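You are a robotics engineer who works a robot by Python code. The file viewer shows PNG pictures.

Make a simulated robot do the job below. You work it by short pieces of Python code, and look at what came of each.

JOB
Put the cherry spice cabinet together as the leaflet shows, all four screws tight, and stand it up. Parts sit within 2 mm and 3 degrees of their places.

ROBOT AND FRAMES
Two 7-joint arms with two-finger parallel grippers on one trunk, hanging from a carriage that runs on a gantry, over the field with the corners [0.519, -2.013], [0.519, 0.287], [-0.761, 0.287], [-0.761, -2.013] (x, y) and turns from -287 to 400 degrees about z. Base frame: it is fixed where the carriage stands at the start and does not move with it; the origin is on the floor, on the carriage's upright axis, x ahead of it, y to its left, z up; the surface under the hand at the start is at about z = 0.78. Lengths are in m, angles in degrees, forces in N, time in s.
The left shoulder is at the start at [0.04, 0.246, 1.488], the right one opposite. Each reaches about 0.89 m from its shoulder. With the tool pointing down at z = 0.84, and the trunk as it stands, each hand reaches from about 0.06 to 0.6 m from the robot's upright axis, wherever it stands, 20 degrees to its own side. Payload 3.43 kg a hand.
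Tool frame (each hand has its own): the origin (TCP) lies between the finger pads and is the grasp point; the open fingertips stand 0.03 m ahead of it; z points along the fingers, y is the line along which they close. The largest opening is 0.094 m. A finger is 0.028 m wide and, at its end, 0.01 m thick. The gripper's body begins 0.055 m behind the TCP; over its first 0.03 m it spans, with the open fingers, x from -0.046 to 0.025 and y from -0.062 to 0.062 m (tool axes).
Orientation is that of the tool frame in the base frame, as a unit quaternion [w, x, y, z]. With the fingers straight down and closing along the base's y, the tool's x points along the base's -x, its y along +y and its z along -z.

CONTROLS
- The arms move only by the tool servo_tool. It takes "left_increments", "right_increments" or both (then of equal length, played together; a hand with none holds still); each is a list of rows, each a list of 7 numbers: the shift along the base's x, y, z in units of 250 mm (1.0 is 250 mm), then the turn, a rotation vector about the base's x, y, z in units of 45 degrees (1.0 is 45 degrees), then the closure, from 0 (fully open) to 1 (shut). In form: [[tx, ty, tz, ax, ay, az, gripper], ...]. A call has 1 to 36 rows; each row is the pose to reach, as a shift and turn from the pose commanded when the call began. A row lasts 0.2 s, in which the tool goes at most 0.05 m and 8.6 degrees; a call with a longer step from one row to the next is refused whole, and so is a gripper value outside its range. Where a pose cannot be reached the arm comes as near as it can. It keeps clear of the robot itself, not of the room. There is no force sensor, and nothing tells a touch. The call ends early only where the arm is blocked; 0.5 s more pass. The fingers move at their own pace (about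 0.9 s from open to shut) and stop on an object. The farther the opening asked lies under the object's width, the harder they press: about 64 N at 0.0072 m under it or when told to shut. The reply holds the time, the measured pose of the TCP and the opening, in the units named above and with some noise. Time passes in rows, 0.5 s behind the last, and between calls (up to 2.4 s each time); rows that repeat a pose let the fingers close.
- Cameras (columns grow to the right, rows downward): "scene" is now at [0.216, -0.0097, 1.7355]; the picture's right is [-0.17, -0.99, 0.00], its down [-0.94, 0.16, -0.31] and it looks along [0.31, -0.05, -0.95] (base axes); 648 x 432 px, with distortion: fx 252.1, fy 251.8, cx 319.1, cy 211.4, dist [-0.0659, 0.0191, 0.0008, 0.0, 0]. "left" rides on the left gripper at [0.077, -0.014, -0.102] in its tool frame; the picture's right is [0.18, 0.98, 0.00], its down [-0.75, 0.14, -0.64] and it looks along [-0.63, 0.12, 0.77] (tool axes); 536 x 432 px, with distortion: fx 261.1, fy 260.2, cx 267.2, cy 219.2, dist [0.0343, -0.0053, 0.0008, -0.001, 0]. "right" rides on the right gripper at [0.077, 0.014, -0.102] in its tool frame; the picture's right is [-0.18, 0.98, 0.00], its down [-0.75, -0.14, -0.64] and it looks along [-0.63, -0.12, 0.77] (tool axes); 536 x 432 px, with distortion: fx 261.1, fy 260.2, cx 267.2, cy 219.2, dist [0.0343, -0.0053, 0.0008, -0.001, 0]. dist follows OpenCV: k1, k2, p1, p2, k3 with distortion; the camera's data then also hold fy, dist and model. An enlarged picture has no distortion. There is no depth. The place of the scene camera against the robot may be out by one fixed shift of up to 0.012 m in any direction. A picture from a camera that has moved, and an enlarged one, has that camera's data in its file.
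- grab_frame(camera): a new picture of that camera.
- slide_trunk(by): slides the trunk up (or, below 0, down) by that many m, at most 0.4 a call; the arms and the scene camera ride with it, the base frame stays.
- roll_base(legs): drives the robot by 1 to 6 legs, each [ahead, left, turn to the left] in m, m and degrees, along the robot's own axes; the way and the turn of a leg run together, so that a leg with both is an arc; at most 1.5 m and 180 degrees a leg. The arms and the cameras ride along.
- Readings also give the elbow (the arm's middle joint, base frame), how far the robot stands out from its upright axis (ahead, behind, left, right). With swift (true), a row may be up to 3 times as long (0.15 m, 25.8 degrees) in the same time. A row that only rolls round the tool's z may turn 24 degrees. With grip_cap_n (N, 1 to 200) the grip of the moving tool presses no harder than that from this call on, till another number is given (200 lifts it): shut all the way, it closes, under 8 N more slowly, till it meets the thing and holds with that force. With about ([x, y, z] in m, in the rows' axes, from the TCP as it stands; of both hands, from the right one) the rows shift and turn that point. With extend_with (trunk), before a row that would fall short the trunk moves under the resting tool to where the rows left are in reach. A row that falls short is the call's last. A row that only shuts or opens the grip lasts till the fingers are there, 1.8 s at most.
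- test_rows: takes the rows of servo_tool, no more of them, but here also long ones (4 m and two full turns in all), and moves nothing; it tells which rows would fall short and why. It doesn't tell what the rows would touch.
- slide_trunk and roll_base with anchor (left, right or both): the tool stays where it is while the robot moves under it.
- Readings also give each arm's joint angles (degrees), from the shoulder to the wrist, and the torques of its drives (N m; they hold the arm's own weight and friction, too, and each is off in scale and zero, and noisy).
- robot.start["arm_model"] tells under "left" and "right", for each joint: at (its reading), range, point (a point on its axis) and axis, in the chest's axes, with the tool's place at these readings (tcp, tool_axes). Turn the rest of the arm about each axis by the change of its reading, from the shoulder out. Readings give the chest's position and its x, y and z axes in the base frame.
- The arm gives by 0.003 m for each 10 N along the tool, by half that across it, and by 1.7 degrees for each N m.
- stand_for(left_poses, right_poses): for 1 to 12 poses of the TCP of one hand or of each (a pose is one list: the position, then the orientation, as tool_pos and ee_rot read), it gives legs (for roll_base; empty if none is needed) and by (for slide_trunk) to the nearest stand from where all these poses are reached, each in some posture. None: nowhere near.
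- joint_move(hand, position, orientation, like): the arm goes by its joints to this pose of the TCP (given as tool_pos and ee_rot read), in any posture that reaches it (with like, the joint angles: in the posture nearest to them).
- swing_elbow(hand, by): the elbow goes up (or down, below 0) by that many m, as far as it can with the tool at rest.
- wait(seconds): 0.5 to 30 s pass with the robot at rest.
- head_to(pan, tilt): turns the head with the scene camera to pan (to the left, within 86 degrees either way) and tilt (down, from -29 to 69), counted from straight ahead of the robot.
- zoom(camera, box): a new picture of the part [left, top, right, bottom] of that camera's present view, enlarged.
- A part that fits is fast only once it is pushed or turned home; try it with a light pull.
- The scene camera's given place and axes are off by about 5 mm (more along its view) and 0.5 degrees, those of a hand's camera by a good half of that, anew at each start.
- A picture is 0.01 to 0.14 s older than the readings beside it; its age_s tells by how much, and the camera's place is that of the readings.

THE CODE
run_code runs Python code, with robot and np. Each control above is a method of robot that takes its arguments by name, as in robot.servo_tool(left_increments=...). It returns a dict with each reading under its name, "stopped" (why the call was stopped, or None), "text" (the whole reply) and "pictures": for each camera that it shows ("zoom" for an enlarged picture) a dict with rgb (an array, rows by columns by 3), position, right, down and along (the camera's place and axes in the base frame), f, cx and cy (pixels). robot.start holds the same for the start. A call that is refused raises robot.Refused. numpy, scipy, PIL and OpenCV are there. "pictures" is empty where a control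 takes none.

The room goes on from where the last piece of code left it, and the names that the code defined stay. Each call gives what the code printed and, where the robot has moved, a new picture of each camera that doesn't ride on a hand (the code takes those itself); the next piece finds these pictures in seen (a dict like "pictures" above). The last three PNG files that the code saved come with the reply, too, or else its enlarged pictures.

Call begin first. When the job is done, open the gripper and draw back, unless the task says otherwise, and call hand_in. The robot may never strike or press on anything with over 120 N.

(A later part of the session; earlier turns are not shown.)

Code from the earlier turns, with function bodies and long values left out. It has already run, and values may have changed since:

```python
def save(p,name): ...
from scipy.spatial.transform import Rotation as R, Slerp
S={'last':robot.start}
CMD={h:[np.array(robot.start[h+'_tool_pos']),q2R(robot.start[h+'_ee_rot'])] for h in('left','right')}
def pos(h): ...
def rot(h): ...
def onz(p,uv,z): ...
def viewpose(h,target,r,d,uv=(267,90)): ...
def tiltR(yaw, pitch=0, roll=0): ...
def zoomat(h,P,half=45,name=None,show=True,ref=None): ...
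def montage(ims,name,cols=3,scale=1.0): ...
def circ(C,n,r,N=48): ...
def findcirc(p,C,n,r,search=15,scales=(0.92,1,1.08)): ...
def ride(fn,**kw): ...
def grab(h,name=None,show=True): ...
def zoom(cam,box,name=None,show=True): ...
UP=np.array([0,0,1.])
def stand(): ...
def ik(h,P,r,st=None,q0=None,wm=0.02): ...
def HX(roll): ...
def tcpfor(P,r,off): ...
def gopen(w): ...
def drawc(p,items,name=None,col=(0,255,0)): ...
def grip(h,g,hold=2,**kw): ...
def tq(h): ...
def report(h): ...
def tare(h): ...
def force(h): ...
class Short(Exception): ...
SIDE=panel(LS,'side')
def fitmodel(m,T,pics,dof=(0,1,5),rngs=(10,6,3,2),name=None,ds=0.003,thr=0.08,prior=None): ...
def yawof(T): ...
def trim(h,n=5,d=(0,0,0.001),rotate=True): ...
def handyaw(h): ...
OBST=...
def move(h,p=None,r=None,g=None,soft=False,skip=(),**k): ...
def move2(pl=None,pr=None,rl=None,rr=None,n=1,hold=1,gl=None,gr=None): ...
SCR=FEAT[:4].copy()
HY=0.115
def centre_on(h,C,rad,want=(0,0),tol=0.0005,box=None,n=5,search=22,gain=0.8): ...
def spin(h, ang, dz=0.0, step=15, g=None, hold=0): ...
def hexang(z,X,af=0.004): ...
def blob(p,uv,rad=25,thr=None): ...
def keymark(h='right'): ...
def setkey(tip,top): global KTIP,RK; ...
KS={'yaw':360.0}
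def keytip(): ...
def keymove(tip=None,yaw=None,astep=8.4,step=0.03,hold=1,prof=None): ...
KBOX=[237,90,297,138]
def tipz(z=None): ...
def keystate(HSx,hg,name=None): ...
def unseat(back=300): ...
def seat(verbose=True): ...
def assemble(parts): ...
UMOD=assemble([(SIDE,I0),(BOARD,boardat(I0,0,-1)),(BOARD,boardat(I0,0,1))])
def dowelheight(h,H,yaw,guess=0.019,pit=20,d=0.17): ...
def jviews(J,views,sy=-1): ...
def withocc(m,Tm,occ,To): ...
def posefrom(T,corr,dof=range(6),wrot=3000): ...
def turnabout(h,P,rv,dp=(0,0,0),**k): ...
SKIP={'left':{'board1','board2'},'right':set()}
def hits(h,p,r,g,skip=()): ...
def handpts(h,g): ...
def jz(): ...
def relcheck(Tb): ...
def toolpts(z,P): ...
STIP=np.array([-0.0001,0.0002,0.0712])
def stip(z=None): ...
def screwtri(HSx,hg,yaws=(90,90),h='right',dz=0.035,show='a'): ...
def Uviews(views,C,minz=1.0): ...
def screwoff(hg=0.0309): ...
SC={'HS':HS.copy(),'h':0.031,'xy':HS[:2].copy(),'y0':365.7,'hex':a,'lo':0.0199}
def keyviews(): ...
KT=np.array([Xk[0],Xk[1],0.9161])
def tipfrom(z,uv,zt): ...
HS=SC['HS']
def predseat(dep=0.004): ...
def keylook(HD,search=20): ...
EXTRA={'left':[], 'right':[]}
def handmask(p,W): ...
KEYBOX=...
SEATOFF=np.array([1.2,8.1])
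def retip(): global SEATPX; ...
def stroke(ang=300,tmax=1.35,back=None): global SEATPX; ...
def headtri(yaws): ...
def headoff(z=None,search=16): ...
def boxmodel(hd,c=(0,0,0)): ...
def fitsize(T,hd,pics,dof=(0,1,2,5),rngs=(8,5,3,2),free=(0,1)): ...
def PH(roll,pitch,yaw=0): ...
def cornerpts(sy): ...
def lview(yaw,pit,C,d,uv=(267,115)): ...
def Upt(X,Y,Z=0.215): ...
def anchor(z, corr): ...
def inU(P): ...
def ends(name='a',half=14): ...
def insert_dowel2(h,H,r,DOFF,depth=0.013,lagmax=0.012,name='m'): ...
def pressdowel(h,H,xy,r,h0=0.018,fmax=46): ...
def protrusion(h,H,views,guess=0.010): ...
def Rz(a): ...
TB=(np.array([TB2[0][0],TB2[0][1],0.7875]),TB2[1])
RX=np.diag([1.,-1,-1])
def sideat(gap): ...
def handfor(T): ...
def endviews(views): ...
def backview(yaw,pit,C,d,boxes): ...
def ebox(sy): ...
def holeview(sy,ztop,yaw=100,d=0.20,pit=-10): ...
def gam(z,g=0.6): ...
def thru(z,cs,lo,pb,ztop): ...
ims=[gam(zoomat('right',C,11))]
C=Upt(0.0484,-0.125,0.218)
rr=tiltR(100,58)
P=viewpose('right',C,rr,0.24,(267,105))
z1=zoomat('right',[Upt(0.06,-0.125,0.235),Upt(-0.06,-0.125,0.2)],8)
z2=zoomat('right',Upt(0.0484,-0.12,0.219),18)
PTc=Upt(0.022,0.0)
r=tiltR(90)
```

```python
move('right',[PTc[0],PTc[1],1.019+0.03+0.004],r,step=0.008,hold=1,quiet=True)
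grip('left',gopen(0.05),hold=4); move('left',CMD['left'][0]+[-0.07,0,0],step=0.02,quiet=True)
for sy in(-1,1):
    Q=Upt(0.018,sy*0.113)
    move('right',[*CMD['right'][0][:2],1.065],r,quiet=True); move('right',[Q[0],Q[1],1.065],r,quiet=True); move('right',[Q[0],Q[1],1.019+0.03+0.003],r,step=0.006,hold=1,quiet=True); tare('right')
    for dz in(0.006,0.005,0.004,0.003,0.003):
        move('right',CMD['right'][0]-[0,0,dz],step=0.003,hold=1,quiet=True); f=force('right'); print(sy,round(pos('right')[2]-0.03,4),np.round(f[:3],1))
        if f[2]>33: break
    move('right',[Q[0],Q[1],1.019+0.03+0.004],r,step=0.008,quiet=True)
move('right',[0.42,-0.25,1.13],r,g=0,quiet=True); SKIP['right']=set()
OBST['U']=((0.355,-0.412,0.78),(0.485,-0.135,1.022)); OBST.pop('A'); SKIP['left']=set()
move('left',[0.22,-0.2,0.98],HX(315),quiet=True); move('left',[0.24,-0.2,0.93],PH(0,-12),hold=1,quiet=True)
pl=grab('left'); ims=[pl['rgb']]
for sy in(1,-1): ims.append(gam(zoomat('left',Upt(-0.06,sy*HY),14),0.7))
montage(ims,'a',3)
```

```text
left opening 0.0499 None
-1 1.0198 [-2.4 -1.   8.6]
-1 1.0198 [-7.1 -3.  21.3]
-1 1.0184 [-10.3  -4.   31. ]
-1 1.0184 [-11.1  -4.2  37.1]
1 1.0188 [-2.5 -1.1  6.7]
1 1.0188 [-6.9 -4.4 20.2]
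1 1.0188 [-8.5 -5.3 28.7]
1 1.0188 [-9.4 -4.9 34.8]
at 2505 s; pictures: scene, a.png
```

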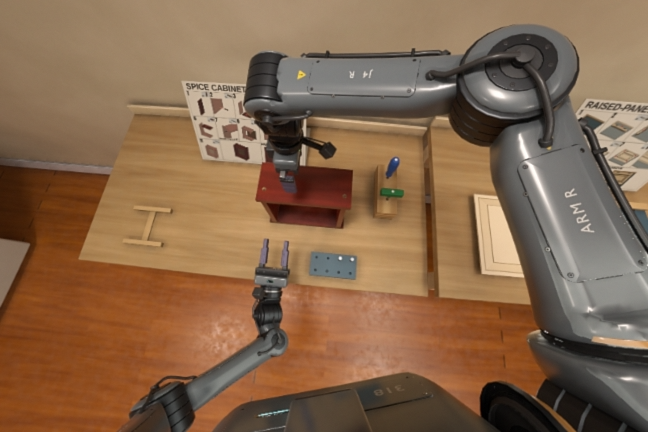

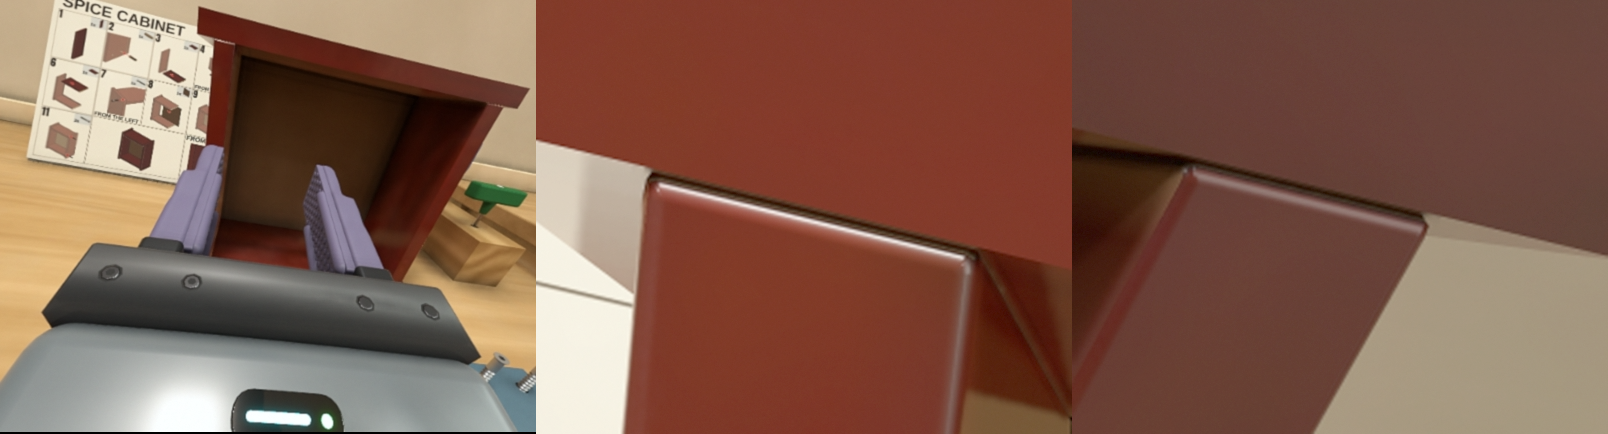

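```python
I0_=(np.zeros(3),np.eye(3))
CMOD=assemble([(UMOD,I0_),(SIDE,(np.array([0,0,0.223]),RX))]); CMOD['boxes']=CMOD['boxes']+[(np.array([0.0484,0,0.111]),np.array([0.0015,0.112,0.109]))]
PP_=[grab('left')]
for yaw,pit in[(100,15),(170,5)]:
    rr=tiltR(yaw,pit); P=viewpose('right',np.array([0.42,-0.29,1.0]),rr,0.30,(267,110)); move('right',P,rr,hold=1,quiet=True); PP_.append(grab('right'))
TB=fitmodel(CMOD,TB,PP_,dof=(0,1,5),rngs=(8,5,3,2),name='a')
G=Upt(-0.0235,HY,0.105); print(G); RL=R.from_euler('z',yawof(TB),degrees=True)*HX(0)
SKIP['left']={'U'}
move('left',G+[-0.09,0,0],RL,g=gopen(0.05),hold=1,quiet=True); trim('left')
move('left',G,RL,step=0.02,hold=1,quiet=True); tare('left'); grip('left',1,hold=5); report('left'); print(np.round(force('left'),1),S['last']['left_joint angles'])
```

```text
fit pos [ 0.4212 -0.2723  0.7875] eul [0.  0.  0.5] n 1311 inl 0.61
[ 0.3967 -0.1575  0.8925]
left trim mm [ 0.51 -1.47 -0.5 ] deg [-0.47  0.16 -0.19]
left opening 0.02 None
left cmd [ 0.3967 -0.1575  0.8925] read-cmd [ 1.  -0.5  1.5] rot [-0.    0.   -0.17] tq [10.35 -1.42  4.16  3.31  1.83  0.73  0.58] open 0.02
[ 0.6 -1.1  2.4  0.3  0.9 -0.1] [12.2, 13.7, -66.0, 55.6, 50.3, 14.7, -137.5]
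at 2516 s; pictures: scene, a.png
```

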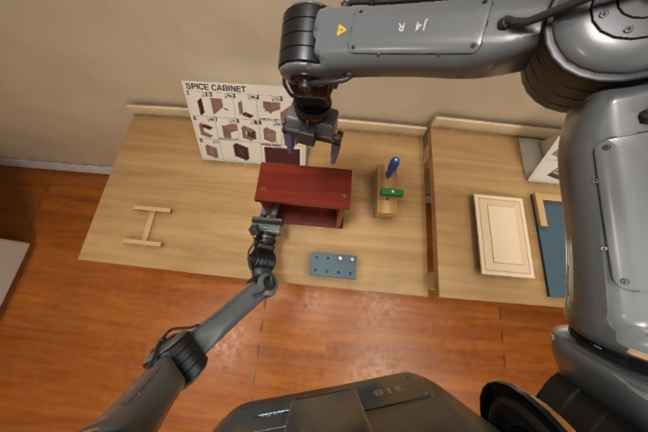

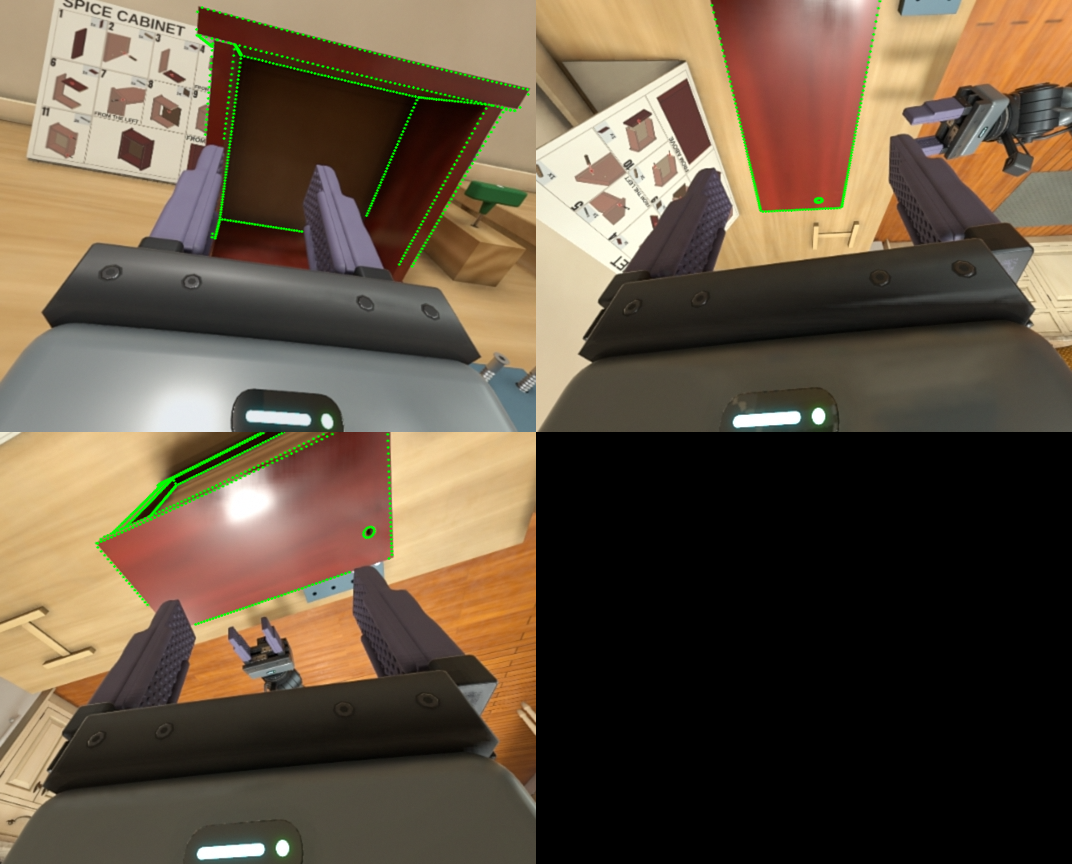

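```python
def pickscrew(HD):
    move('right',[0.27,-0.44,1.10],tiltR(90),quiet=True)
    move('right',HD+[0,0,0.06],tiltR(90),g=gopen(0.04),hold=1,quiet=True); trim('right')
    move('right',HD+[0,0,0.042],tiltR(90),hold=1,quiet=True)
    z,X,t=centre_on('right',HD,0.00495,search=28)
    move('right',CMD['right'][0]-[0,0,0.0201],step=0.007,hold=1,quiet=True)
    z,X,t=centre_on('right',HD,0.00495,n=4,tol=0.0006,box=(222,125,312,198))
    grip('right',1,hold=5)
    move('right',CMD['right'][0]+[0,0,0.035],step=0.006,hold=1,quiet=True)
    z2=zoom('right',(237,108,297,156)); z3=zoom('right',(222,115,312,188))
    im=drawc(z2,[toolpts(z2,circ(STIP-[0,0,0.002],UP,0.0035)),toolpts(z2,[STIP])])
    montage([z3['rgb'],im],'a',2,1.5); return z2
zs_=pickscrew(SCR[1].copy())
```

```text
right trim mm [0.05 0.42 0.51] deg [-0.41  0.08  0.11]
   centre err mm [ 0.15 -0.58] z 42.5 d 9.87 q 0.85
   centre err mm [-0.33  0.37] z 40.9 d 9.84 q 0.81
   centre err mm [-0.31  0.07] z 42.3 d 9.90 q 0.81
   centre err mm [-0.05 -0.06] z 22.7 d 9.86 q 0.92
right opening 0.0081 None
at 2536 s; pictures: scene, a.png
```

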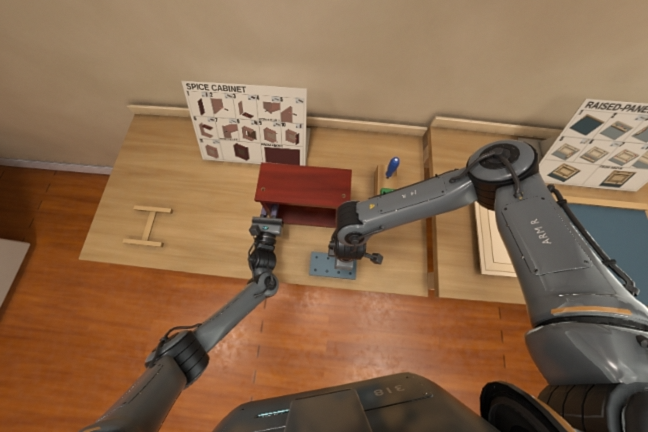

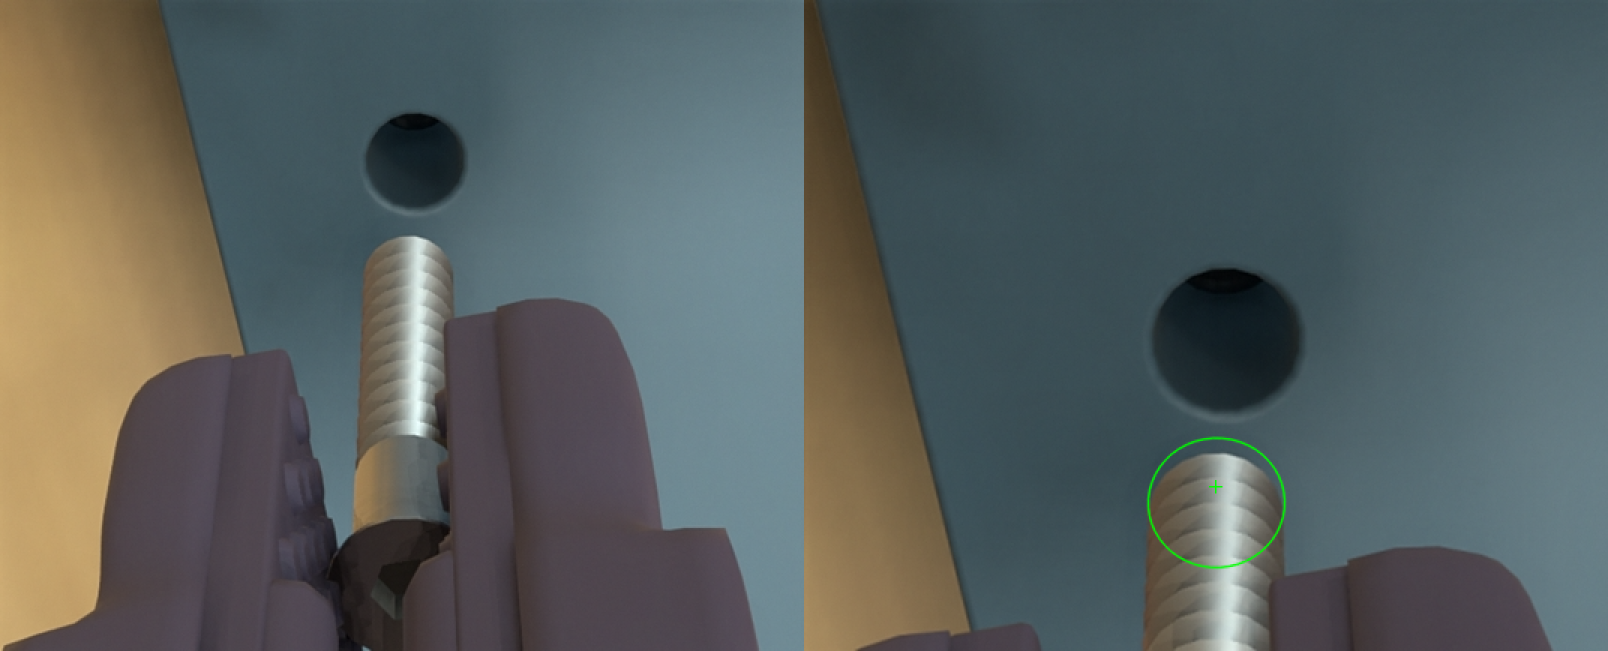

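```python
ZA=1.0188
def insertscrew(HSx,yaw0,tipo):
    global STIP
    STIP=np.array(tipo)
    move('right',[*CMD['right'][0][:2],1.13],step=0.03,quiet=True)
    move('right',[HSx[0],HSx[1],1.13],quiet=True)
    y=handyaw('right'); d=(yaw0-y); spin('right',d/2,step=14); spin('right',d/2,step=14); print('j',S['last']['right_joint angles'])
    rS=tiltR(yaw0); sk=('U',)
    move('right',tcpfor(HSx+[0,0,0.014],rS,STIP),rS,hold=1,quiet=True); trim('right')
    move('right',tcpfor(HSx+[0,0,0.009],rS,STIP),rS,hold=1,quiet=True); tg=[]
    for i in range(3):
        z=zoom('right',(237,108,297,156)); f=findcirc(z,HSx,UP,0.0055,36,(1,)); X=onz(z,f['c'],HSx[2])[0]; e=X-stip(z); print(np.round(e*1000,2),round(f['q'],2),X); assert f['q']>0.45
        tg.append(CMD['right'][0][:2]+e[:2])
        if i<2: move('right',[*np.mean(tg,0),CMD['right'][0][2]-0.001],hold=1,quiet=True)
    xy=np.mean(tg,0); z0=HSx[2]+STIP[2]; ims=[drawc(z,[circ(X,UP,0.0055)])]
    move('right',[*xy,z0+0.002],hold=1,quiet=True); tare('right')
    for dep in (0.002,0.006,0.011,0.015,0.0175,0.0195,0.0215):
        move('right',[*xy,z0-dep],step=0.002,hold=1,quiet=True); f=force('right'); d=HSx[2]-stip()[2]
        print('cmd %.1f read %.1f'%(dep*1000,d*1000),np.round(f[:3],1))
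        if f[2]>5: break
    ims.append(zoom('right',(222,108,312,180))['rgb']); montage(ims,'a',2); return X,d
HS3=Upt(-0.025,HY); HS3[2]=ZA
HS3,d=insertscrew(HS3,352,[-0.0005,0.0002,0.0716])
```

```text
j [107.5, -16.8, -130.1, 66.9, -52.7, 32.0, -158.5]
right trim mm [-0.05 -0.71  0.32] deg [ 0.22 -0.11 -0.15]
[ 1.02  0.51 -9.62] 0.73 [ 0.3954 -0.1566  1.0188]
[-0.12  0.25 -7.78] 0.77 [ 0.3954 -0.1576  1.0188]
[ 0.07  0.16 -6.94] 0.83 [ 0.3949 -0.1566  1.0188]
cmd 2.0 read 1.2 [ 0.6 -0.1 -0.1]
cmd 6.0 read 6.3 [ 0.3  0.2 -1. ]
cmd 11.0 read 11.1 [-0.3 -1.1  0. ]
cmd 15.0 read 15.2 [-0.5 -0.4  0.5]
cmd 17.5 read 16.9 [0.4 1.3 1.2]
cmd 19.5 read 17.0 [-0.1  0.3  4.5]
cmd 21.5 read 16.5 [ 0.5  0.9 11. ]
at 2568 s; pictures: scene, a.png
```

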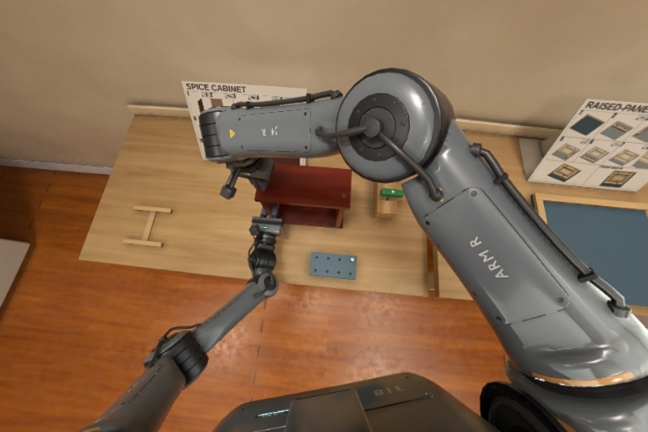

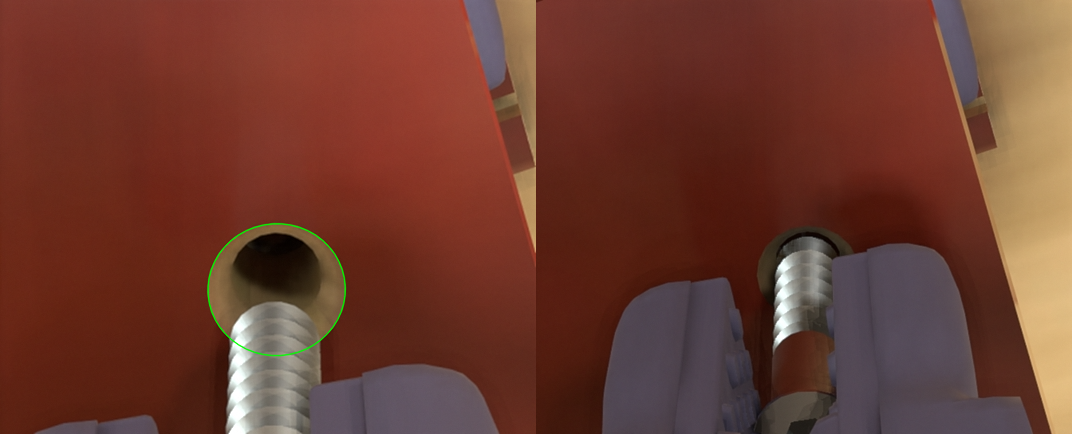

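```python
def bite(HSx):
    move('right',CMD['right'][0]+[0,0,0.001],hold=0,quiet=True)
    for k in range(3):
        spin('right',-101,dz=-0.0005,step=12,hold=1); print(round((HSx[2]-stip()[2])*1000,1),np.round(force('right')[:3],1),tq('right')[6],S['last']['right_opening'],S['last']['right_joint angles'][6])
    move('right',CMD['right'][0]+[0,0,0.001],hold=0,quiet=True)
    grip('right',gopen(0.045),hold=4)
    move('right',CMD['right'][0]+[0,0,0.014],hold=1,quiet=True)
    X,H0,z=screwtri(HSx,0.031,(0,90,90),show='a'); a=hexang(z,onz(z,findcirc(z,X,UP,0.00495,25,(0.98,1,1.02))['c'],X[2])[0]); print('hex',a)
    return X[2]-HSx[2],H0,a
h3,H0,a3=bite(HS3); HS3[:2]=H0[:2]
```

```text
18.8 [ 6.4 -2.8  3.4] 0.18 0.0084 -77.9
20.1 [ 8.1 -0.9 -1.9] 0.19 0.0085 22.8
21.2 [ 6.8 -2.8 -0.3] 0.11 0.008 125.2
right opening 0.0448 None
head rel hole mm [-0.01 -0.04 31.12] res [0.05 0.03 0.06] hole [[0.397, -0.1563, 1.0188], [0.395, -0.1547, 1.0188], [0.395, -0.1562, 1.0188]]
hex 39.809407224531675
at 2588 s; pictures: scene, a.png
```

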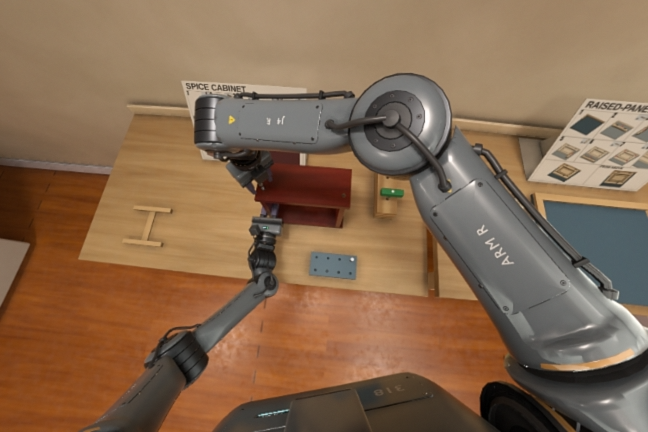

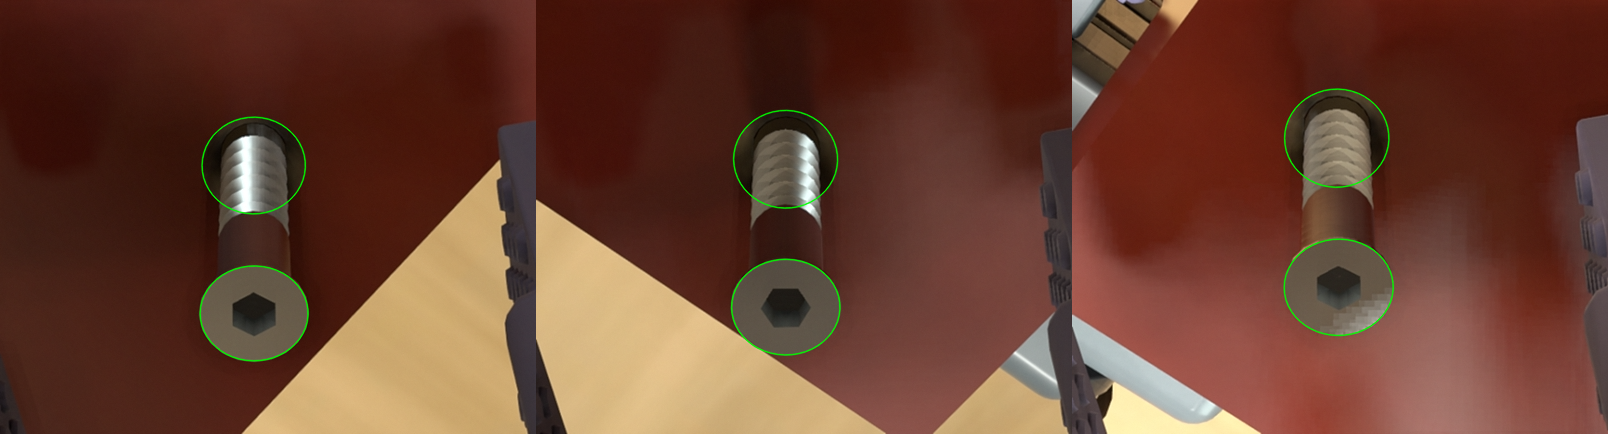

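```python
OBST['s3']=((0.385,-0.167,1.0),(0.406,-0.146,1.053))
move('right',CMD['right'][0]+[0,0,0.035],quiet=True,skip=('s3',))
move('right',[0.35,-0.33,1.13],tiltR(150),quiet=True)
zs_=pickscrew(SCR[0].copy())
```

```text
right trim mm [-0.91  0.51 -1.05] deg [-0.15 -0.34  0.16]
   centre err mm [0.04 0.17] z 41.6 d 9.86 q 0.94
   centre err mm [-1.    0.33] z 22.1 d 9.87 q 0.94
   centre err mm [ 0.87 -0.19] z 22.9 d 9.95 q 0.90
   centre err mm [ 1.25 -0.26] z 23.5 d 9.90 q 0.92
   centre err mm [ 0.23 -0.43] z 22.8 d 9.89 q 0.94
right opening 0.0084 None
at 2612 s; pictures: scene, a.png
```

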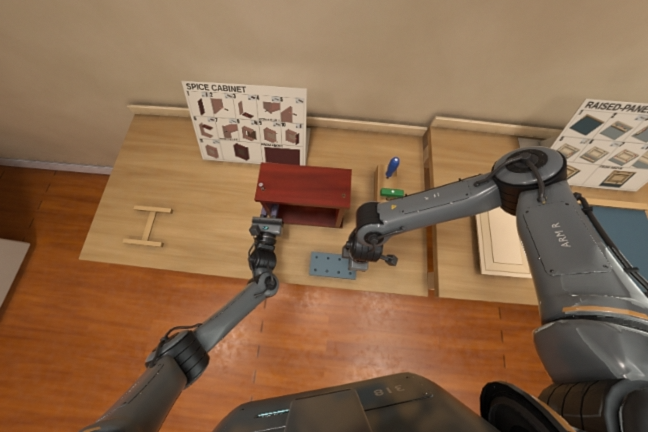

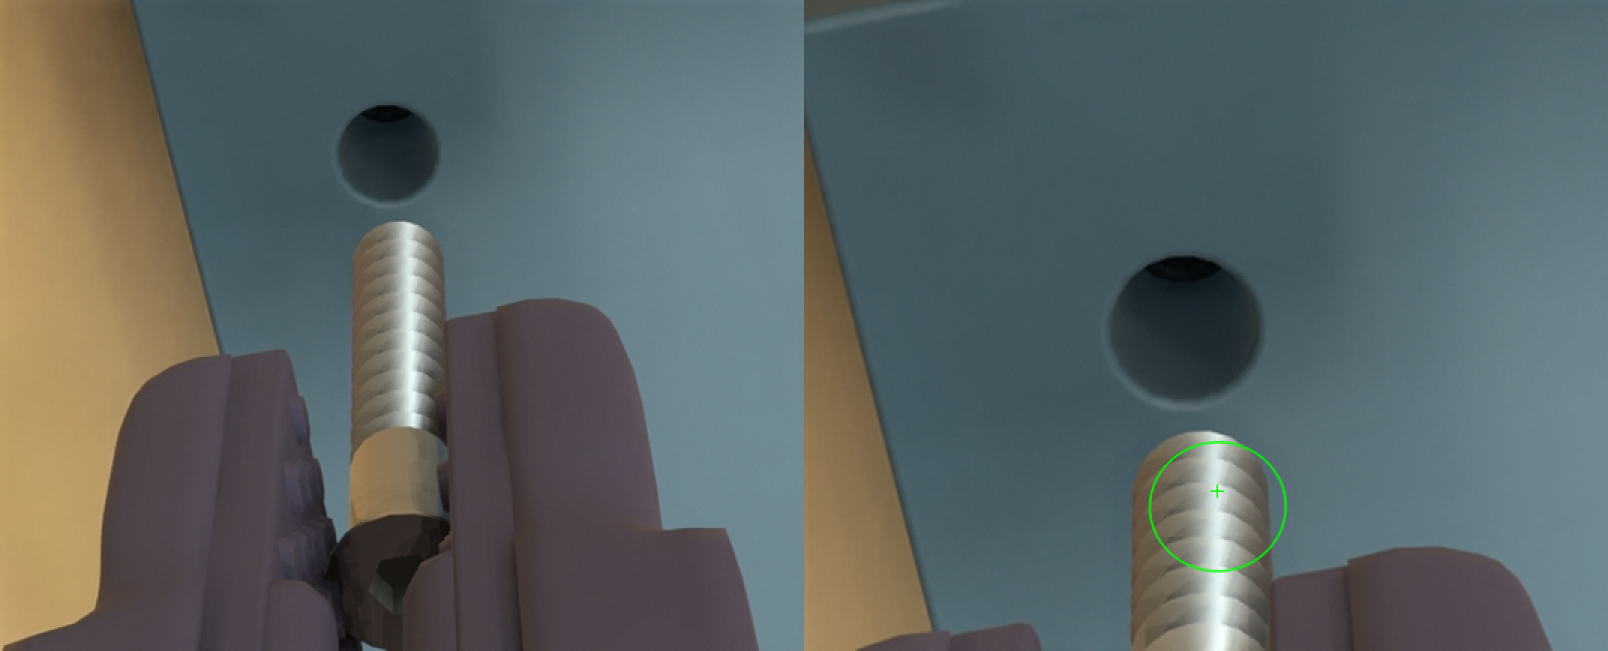

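```python
HS4=Upt(-0.025,-HY); HS4[2]=ZA
HS4,d=insertscrew(HS4,358,[0.0003,-0.0005,0.0718])
assert d>0.014
h4,H0,a4=bite(HS4); HS4[:2]=H0[:2]
```

```text
j [114.7, 20.3, -130.9, 107.8, -53.1, 12.7, -169.6]
right trim mm [-0.21  0.12  0.28] deg [ 0.11 -0.12 -0.18]
[ 1.98  0.32 -8.88] 0.79 [ 0.3991 -0.3868  1.0188]
[-0.05 -0.2  -8.32] 0.79 [ 0.3989 -0.3869  1.0188]
[-0.43  0.93 -7.36] 0.77 [ 0.3986 -0.3865  1.0188]
cmd 2.0 read 2.4 [-0.1 -0.6 -0. ]
cmd 6.0 read 5.4 [-0.6 -0.9  1. ]
cmd 11.0 read 9.4 [-0.6 -0.8  0.9]
cmd 15.0 read 14.4 [-0.  -1.4  0.9]
cmd 17.5 read 16.5 [0.6 0.7 0.3]
cmd 19.5 read 18.8 [ 0.4 -0.3  1.8]
cmd 21.5 read 18.9 [ 1.  -1.4  7.6]
19.3 [ 2.6 -1.5  1.6] 0.19 0.0075 -76.8
19.7 [ 4.9  0.4 -1.3] 0.15 0.0082 20.9
21.9 [ 3.9 -1.  -2.6] 0.19 0.0081 121.4
right opening 0.045 None
head rel hole mm [ 0.04 -0.24 31.  ] res [0.08 0.09 0.08] hole [[0.3984, -0.3863, 1.0188], [0.3985, -0.385, 1.0188], [0.3989, -0.3859, 1.0188]]
hex 33.187203509129176
at 2658 s; pictures: scene, a.png
```

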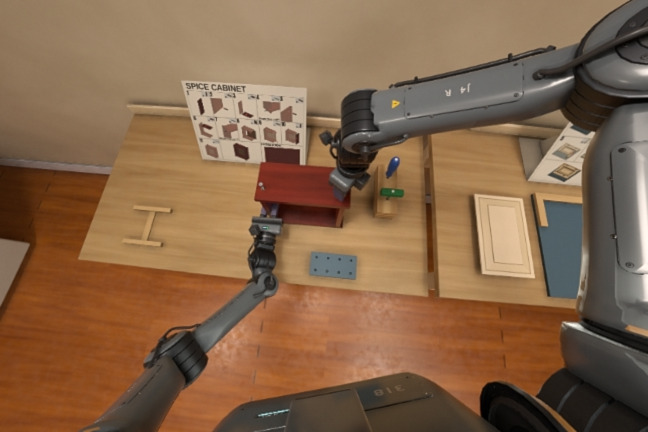

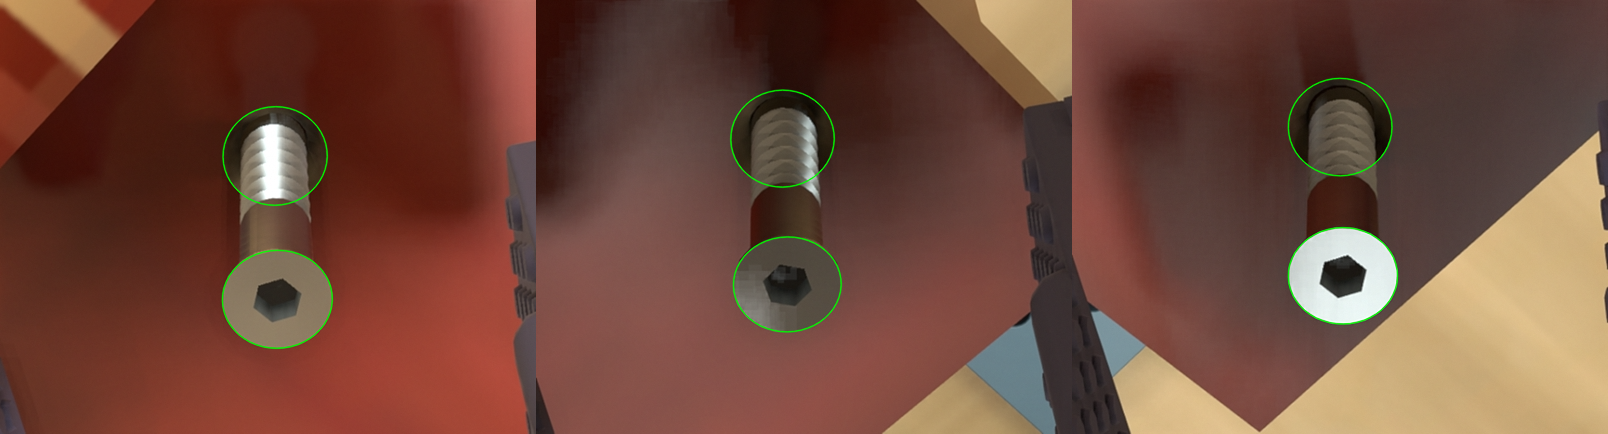

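```python
OBST['s4']=((0.388,-0.397,1.0),(0.409,-0.376,1.053))
move('right',CMD['right'][0]+[0,0,0.035],quiet=True,skip=('s4',))
move('right',[0.40,-0.48,1.12],tiltR(130),g=0,quiet=True); move('right',[0.43,-0.553,1.06],tiltR(30),quiet=True); move('right',[0.45,-0.553,1.0],tiltR(0),quiet=True)
qr=[107,-10,-130,70,-55,30,-10]; ql=S['last']['left_joint angles']; print(stand())
for st in (stand(),[-0.08,-0.33,20,1.44],[-0.08,-0.33,20,1.47],[-0.06,-0.38,25,1.46],[-0.06,-0.34,22,1.47]):
    out=[]
    for h,P,r_,q0 in [('left',CMD['left'][0],CMD['left'][1],ql),('right',[0.396,-0.156,1.20],tiltR(200),qr),('right',[0.396,-0.156,1.155],tiltR(200),qr)]:
        q,e,mg=ik(h,np.array(P),r_,st=np.array(st),q0=q0); out.append(('!' if e>0.02 else '')+str(np.round(q).astype(int).tolist()))
    print(np.round(st,2),*out)
move('right',[0.467,-0.553,0.965],tiltR(0),hold=1,quiet=True); trim('right')
z=zoomat('right',[KT+[0,0.04,0],KT-[0,0.04,0]],15); save(drawc(z,[KT]),'a.png')
```

```text
[-0.0768 -0.3827 15.2     1.4389]
[-0.08 -0.38 15.2   1.44] [15, 13, -73, 53, 55, 11, -132] [111, -14, -121, 66, -65, 33, -13] [105, -14, -120, 64, -65, 27, -15]
[-0.08 -0.33 20.    1.44] [17, 3, -78, 43, 55, 12, -133] [114, 3, -120, 85, -63, 26, -7] [107, 3, -119, 83, -63, 20, -9]
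[-0.08 -0.33 20.    1.47] [14, -6, -60, 30, 47, 30, -139] [110, 3, -120, 84, -63, 22, -8] [103, 2, -119, 82, -64, 17, -10]
[-0.06 -0.38 25.    1.46] [17, 2, -75, 37, 51, 21, -131] [111, 1, -120, 83, -63, 24, -3] [104, 1, -119, 81, -64, 19, -5]
[-0.06 -0.34 22.    1.47] [14, -3, -67, 33, 51, 26, -135] [110, 4, -119, 88, -63, 21, -4] [104, 3, -119, 86, -63, 16, -6]
right trim mm [ 0.66  0.54 -0.06] deg [-0.11 -0.23  0.34]
at 2673 s; pictures: scene, a.png
```

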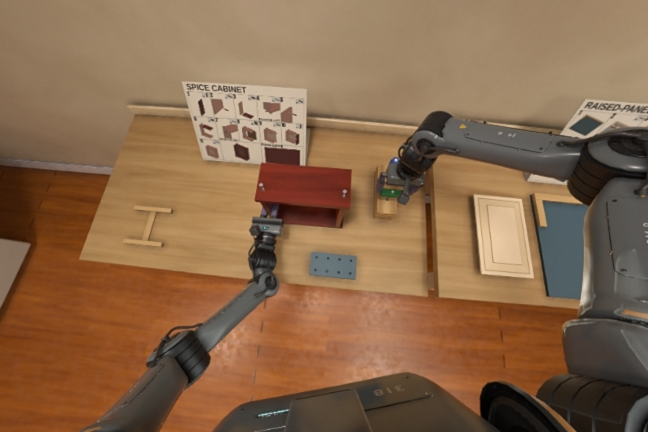

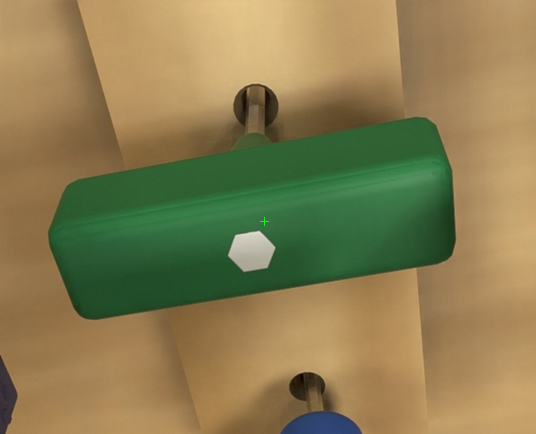

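```python
Xk=onz(z,blob(z,(251,251),45),0.9161)[0]; print(Xk); KT=Xk.copy()
move('right',KT+[0.001,0,0.035],tiltR(0),hold=1,quiet=True)
z,t=keymark()
OBST.pop('green',None)
move('right',CMD['right'][0]+z['TR']@np.array([t[0]+0.001,t[1],t[2]-0.0098]),step=0.008,hold=1,quiet=True)
z,t=keymark(); tare('right')
grip('right',1,hold=4); z,t=keymark(); print(np.round(force('right'),1)); top=t.copy()
move('right',CMD['right'][0]+[-0.001,0,0.08],step=0.01,hold=1,quiet=True); print(np.round(force('right'),1))
setkey([0.001,-0.001,top[2]+0.1303],top); KS['yaw']=0.0; EXTRA['right']=KEYBOX
keymove([0.44,-0.553,0.95],0,hold=0); keymove([0.42,-0.52,1.075],35,hold=0); keymove([0.44,-0.30,1.075],90,hold=0); keymove([0.44,-0.30,1.05],90)
z2=zoom('right',KBOX); z1=zoom('right',[215,130,335,227])
montage([z1['rgb'],drawc(z2,[toolpts(z2,[KTIP])])],'a',2,1.5)
```

```text
[ 0.4704 -0.5553  0.9161]
  mark in tool [ 0.0773  0.3044 35.3421]
  mark in tool [-0.4843  0.5228 10.5476]
right opening 0.0748 None
  mark in tool [-0.0393 -0.6051 10.4439]
[-0.1  0.   1.  -0.2 -0.2 -0. ]
[-2.5 -1.9  1.   0.4 -0.7 -0. ]
at 2688 s; pictures: scene, a.png
```

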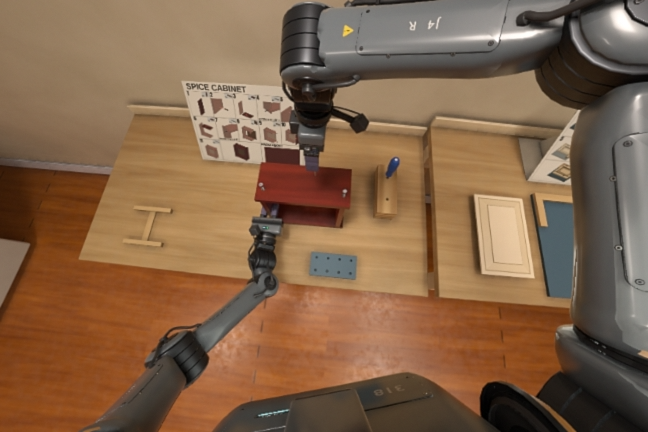

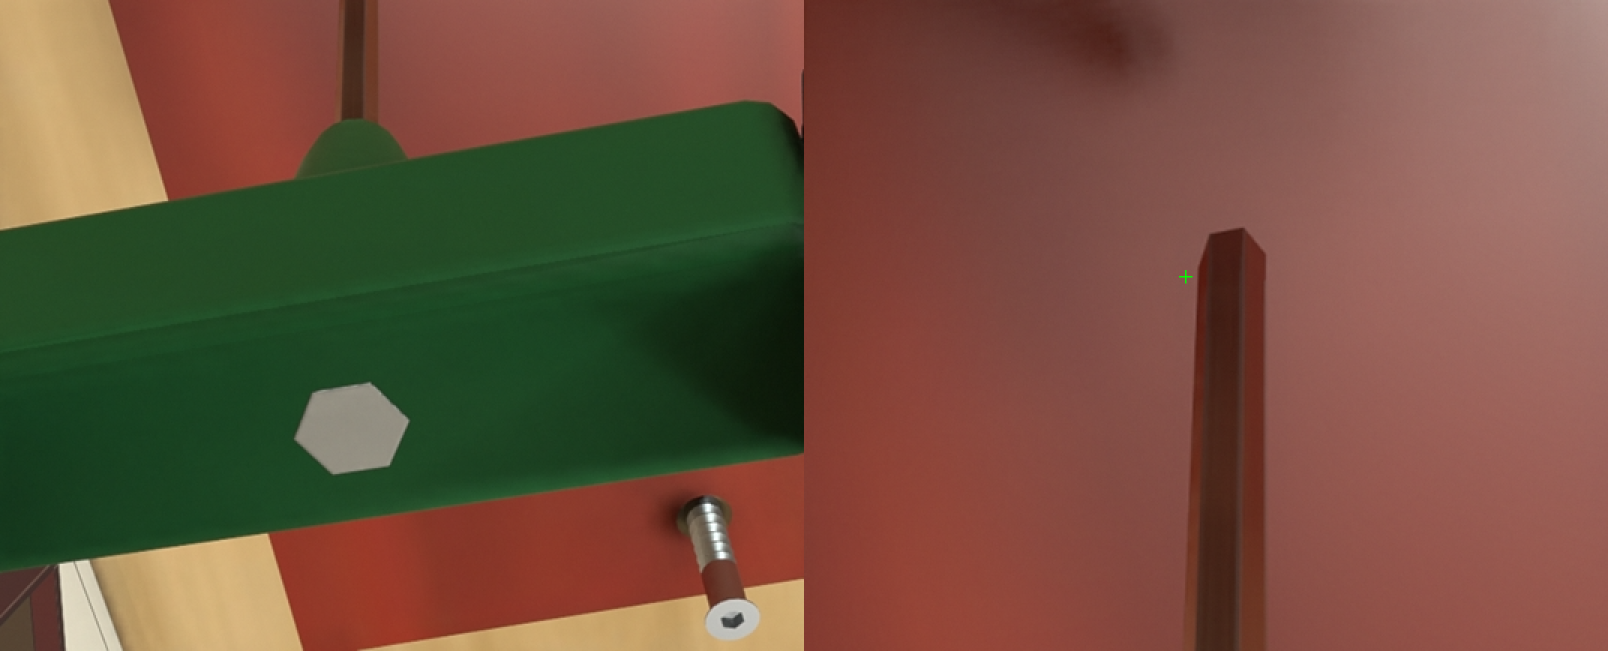

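```python
tip=tipfrom(z2,(285,173.7),top[2]+0.1303); print(tip*1000); setkey(tip,top); SEATPX=np.array([285,173.7])+SEATOFF
keymove([0.43,-0.33,1.085],90)
grip('left',gopen(0.045),hold=4); Gc=[CMD['left'][0].copy(),CMD['left'][1]]
ride(robot.roll_base,legs=[[0.01,0.015,5.0]],anchor='left')
KS['yaw']=handyaw('right')%360; print(KS['yaw'],S['last']['left_joint angles'])
trim('left'); move('left',Gc[0]+[0,0,0.001],Gc[1],hold=1,quiet=True)
pl=grab('left'); Tl=fitmodel(CMOD,TB,[pl],dof=(1,),rngs=(6,4,2),name='a'); print((Tl[0]-TB[0])*1000)
```

```text
[  1.3795   2.2586 140.7439]
left opening 0.0449 None
base [-0.0712 -0.3659 20.2   ] chest z 1.439 L [ 0.396  -0.1563  0.8952] R [ 0.428  -0.269   1.2254]
94.78642119478697 [13.9, 8.0, -68.5, 50.4, 48.8, 17.1, -138.7]
left trim mm [ 0.88 -0.28 -1.84] deg [ 0.05 -0.05  0.08]
  fit pos [ 0.4212 -0.2709  0.7875] eul [0.  0.  0.5] n 47 inl 0.68
[0.    1.414 0.   ]
at 2696 s; pictures: scene, a.png
```

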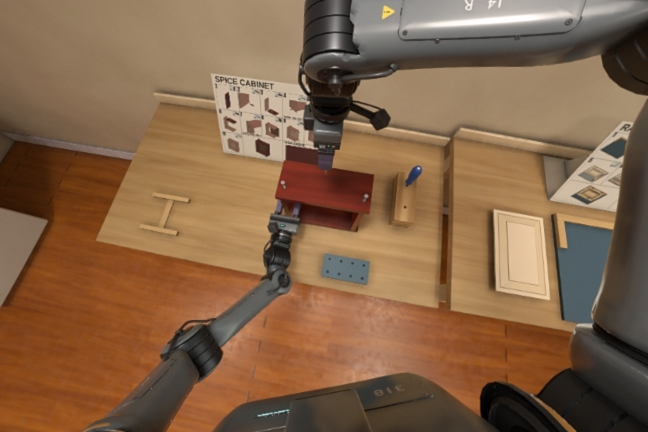

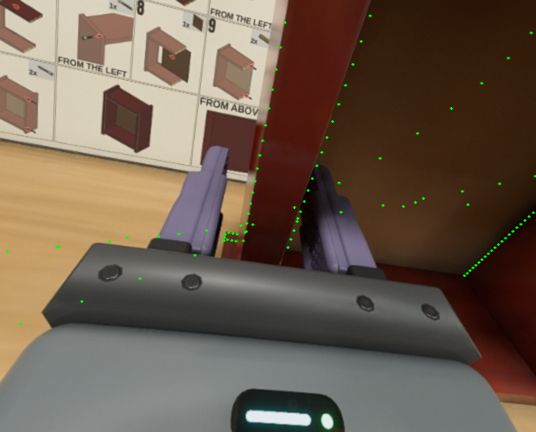

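```python
move('left',Gc[0]+[0,0.001,0],Gc[1],hold=1,quiet=True); tare('left'); grip('left',1,hold=5); report('left')
def startscrew(HSx,h,a,ymax=355):
    global SC,HS,SEATPX
    HS=HSx.copy(); SC={'HS':HS,'h':h,'xy':HS[:2].copy(),'lo':0.0203}
    y=(a-30)%60; y+=60*np.floor((ymax-y)/60); HDx=np.array([*SC['xy'],HS[2]+h])
    keymove([*SC['xy'],HS[2]+0.06],200,hold=0); keymove(HDx+[0,0,0.015],y); trim('right')
    keymove(HDx+[0,0,0.007],y); z,X,e,a2,q=keylook(HDx,40); print('e',e*1000,'hex',a2,q,'yaw',y,S['last']['right_joint angles'])
    SC['xy']=keytip()[:2]+e[:2]
    dy=((a2-30-y+30)%60)-30
    if abs(dy)<6: keymove(None,y+dy*0.7)
    tare('right'); z=seat(); z,c,hh,X=keystate(HS,SC['h']); SEATPX=c
    montage([S['hover']['rgb'],z['rgb']],'a',2); print(np.round(force('right'),1),KS['yaw'])
startscrew(HS3,h3,a3)
```

```text
left opening 0.02 None
left cmd [ 0.3967 -0.1565  0.8925] read-cmd [ 0.   0.7 -1. ] rot [ 0.08 -0.16  0.23] tq [11.66 -2.97  1.26  6.41 -0.11  0.64  0.27] open 0.02
right trim mm [-0.43 -0.67  0.89] deg [ 0.02  0.08 -0.11]
e [ 1.2183 -0.3039 -7.0637] hex 39.858310557014306 0.7708333333333334 yaw 309.8094072245317 [118.2, -7.6, -129.3, 79.5, -52.7, 35.8, -110.9]
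  seat try 0 hover e [-0.01 -0.52] px [-2.4  0.5] depth 2.2
  seat try 1 hover e [0.39 0.06] px [-3.6  0.5] depth 2.9
  seat try 2 hover e [-0.26 -0.18] px [-6.  1.] depth 1.9
  seat try 3 hover e [ 0.25 -0.48] px [-7.5  0.7] depth 2.6
Traceback (most recent call last):
  File "code274", line 13, in <module>
    startscrew(HS3,h3,a3)
    ~~~~~~~~~~^^^^^^^^^^^
  File "code274", line 11, in startscrew
    tare('right'); z=seat(); z,c,hh,X=keystate(HS,SC['h']); SEATPX=c
                     ~~~~^^
  File "code115", line 19, in seat
    raise Short('not seated')
Short: not seated
at 2739 s; pictures: scene, 3115_zoom.png, 3117_zoom.png, 3120_zoom.png
```

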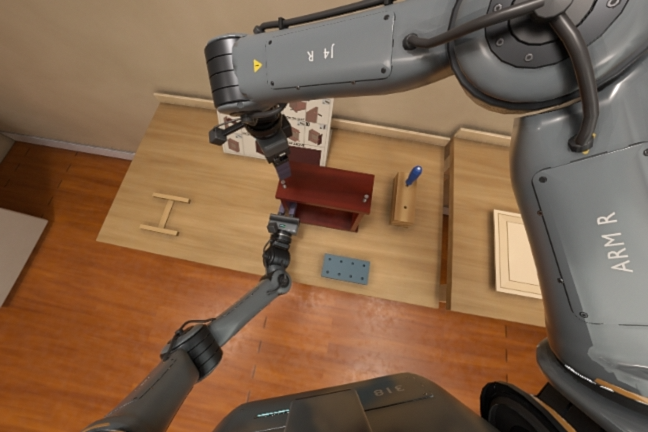

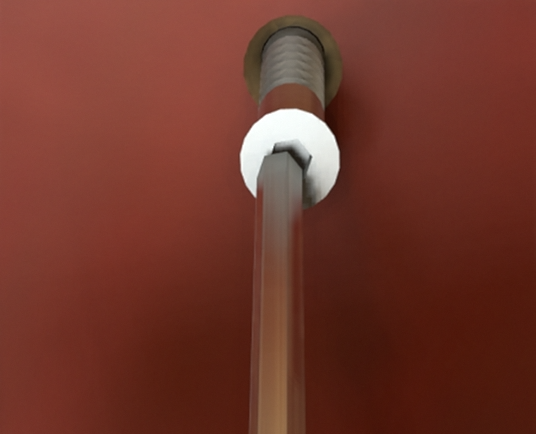

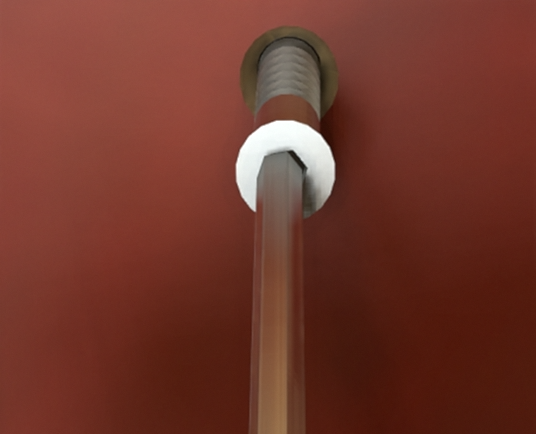

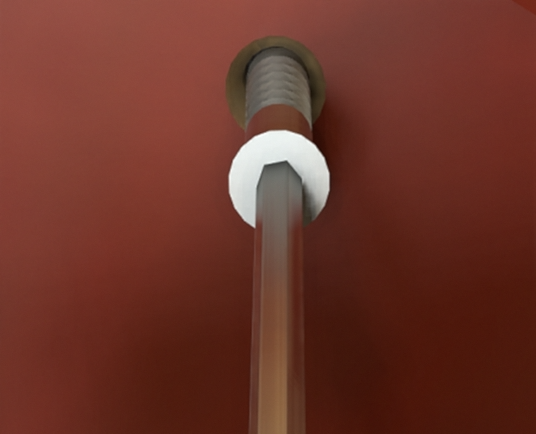

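```python
def seat(verbose=True):
    global SEATPX
    HSx=SC['HS']
    for attempt in range(4):
        HDx=np.array([*SC['xy'],HSx[2]+SC['h']]); tg=[]
        keymove(HDx+[0,0,0.0035])
        for i in range(3):
            z,X,e,a,q=keylook(HDx,16); tg.append(keytip()[:2]+e[:2])
            if np.linalg.norm(e[:2])<0.0006 or i==2: break
            keymove([*np.mean(tg,0),HDx[2]+0.0035-0.0007*(i+1)])
        xy=0.6*np.mean(tg,0)+0.4*SC['xy']; SC['xy']=xy; S['hover']=z
        keymove([*xy,HDx[2]-0.002],step=0.002,hold=0); keymove([*xy,HDx[2]-0.006],step=0.002)
        z,c,hh,X=keystate(HSx,SC['h']); dpx=c-SEATPX; dep=HDx[2]-tipz(z)
        if verbose: print('  seat try',attempt,'hover e',np.round(e[:2]*1000,2),'px',np.round(dpx,1),'depth %.1f'%(dep*1000))
        if abs(dpx[0])<3.2 and -3.4<dpx[1]<3.0: SEATPX=0.5*(SEATPX+c); return z
        S['fail']=z
    raise Short('not seated')
def drive(ang,tmax=1.35):
    global SEATPX
    n=3
    for k in range(n):
        SC['h']-=0.003*ang/n/360; keymove([*SC['xy'],SC['HS'][2]+SC['h']-0.0062],KS['yaw']-ang/n)
        if tq('right')[6]>tmax: print('torque high',tq('right')[6]); raise Short('torque')
    z,c,hh,X=keystate(SC['HS'],SC['h']); print('  px',np.round(c-SEATPX,1),'h %.2f meas %.2f'%(SC['h']*1000,hh*1000),'tip %.1f'%((tipz(z)-SC['HS'][2])*1000),'t7',tq('right')[6],'j',S['last']['right_joint angles'][1::5],'openL',S['last']['left_opening'])
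    if np.linalg.norm(c-SEATPX)>5: S['fail']=z; raise Short('key left the socket')
    SEATPX=c; return z['rgb'][0:280,150:410]
z,c,hh,X=keystate(HS,SC['h']); SEATPX=c; tp0=keytip(); retip(); keymove(np.r_[keytip()[:2],tp0[2]]); SC['xy']=keytip()[:2]
ims=[drive(260)]
for i in range(2):
    unseat(); retip(); seat(); ims.append(drive(300))
montage(ims,'a',len(ims))
```

```text
tip moved [ 0.07 -0.75]
  px [-1.3  0.8] h 28.96 meas 29.03 tip 26.1 t7 0.32 j [-2.1, 139.0] openL 0.02
   tip moved [-0.05 -0.14]
  seat try 0 hover e [0.49 0.05] px [-0.2 -0.3] depth 2.0
  px [-0.7 -0.3] h 26.46 meas 26.05 tip 23.7 t7 0.37 j [-1.9, 138.4] openL 0.02
   tip moved [ 0.05 -0.07]
  seat try 0 hover e [ 0.11 -0.37] px [-1.5  0.2] depth 2.4
  px [-1.3  0.1] h 23.96 meas 23.73 tip 21.1 t7 0.47 j [-1.6, 137.7] openL 0.02
at 2793 s; pictures: scene, a.png
```

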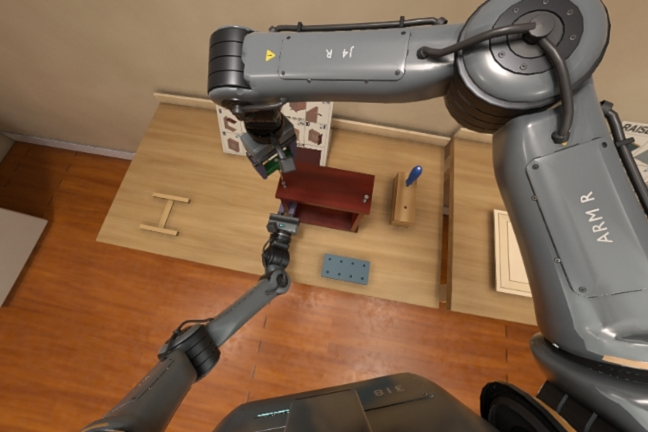

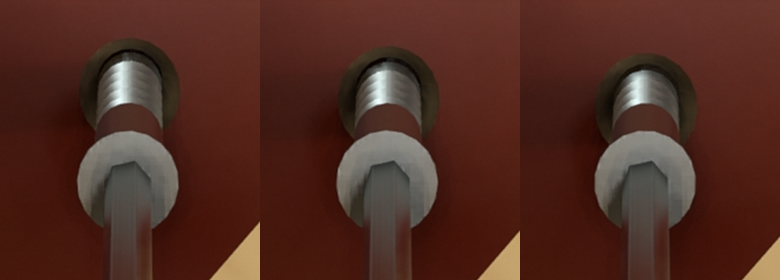

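```python
ims=[]
for i in range(4):
    unseat(); retip(); seat(); ims.append(drive(300))
montage(ims,'a',len(ims))
```

```text
tip moved [ 0.02 -0.2 ]
  seat try 0 hover e [-0.55  0.36] px [-0.7 -0.8] depth 2.7
  px [-0.6 -0. ] h 21.46 meas 21.28 tip 19.5 t7 0.51 j [-1.6, 137.2] openL 0.02
   tip moved [ 0.06 -0.08]
  seat try 0 hover e [-0.03  0.31] px [-0.7 -0.2] depth 2.5
  px [-0.9 -0.2] h 18.96 meas 18.83 tip 16.8 t7 0.48 j [-1.5, 137.4] openL 0.02
   tip moved [ 0.05 -0.12]
  seat try 0 hover e [-0.35  0.16] px [-0.7 -0.3] depth 2.4
  px [-0.6  0.1] h 16.46 meas 16.29 tip 14.8 t7 0.7 j [-1.5, 136.1] openL 0.02
   tip moved [ 0.02 -0.09]
  seat try 0 hover e [-0.29  0.17] px [-0.4 -0.2] depth 1.9
  px [-0.4  0.2] h 13.96 meas 13.78 tip 11.6 t7 0.72 j [-1.2, 136.2] openL 0.02
at 2899 s; pictures: scene, a.png
```

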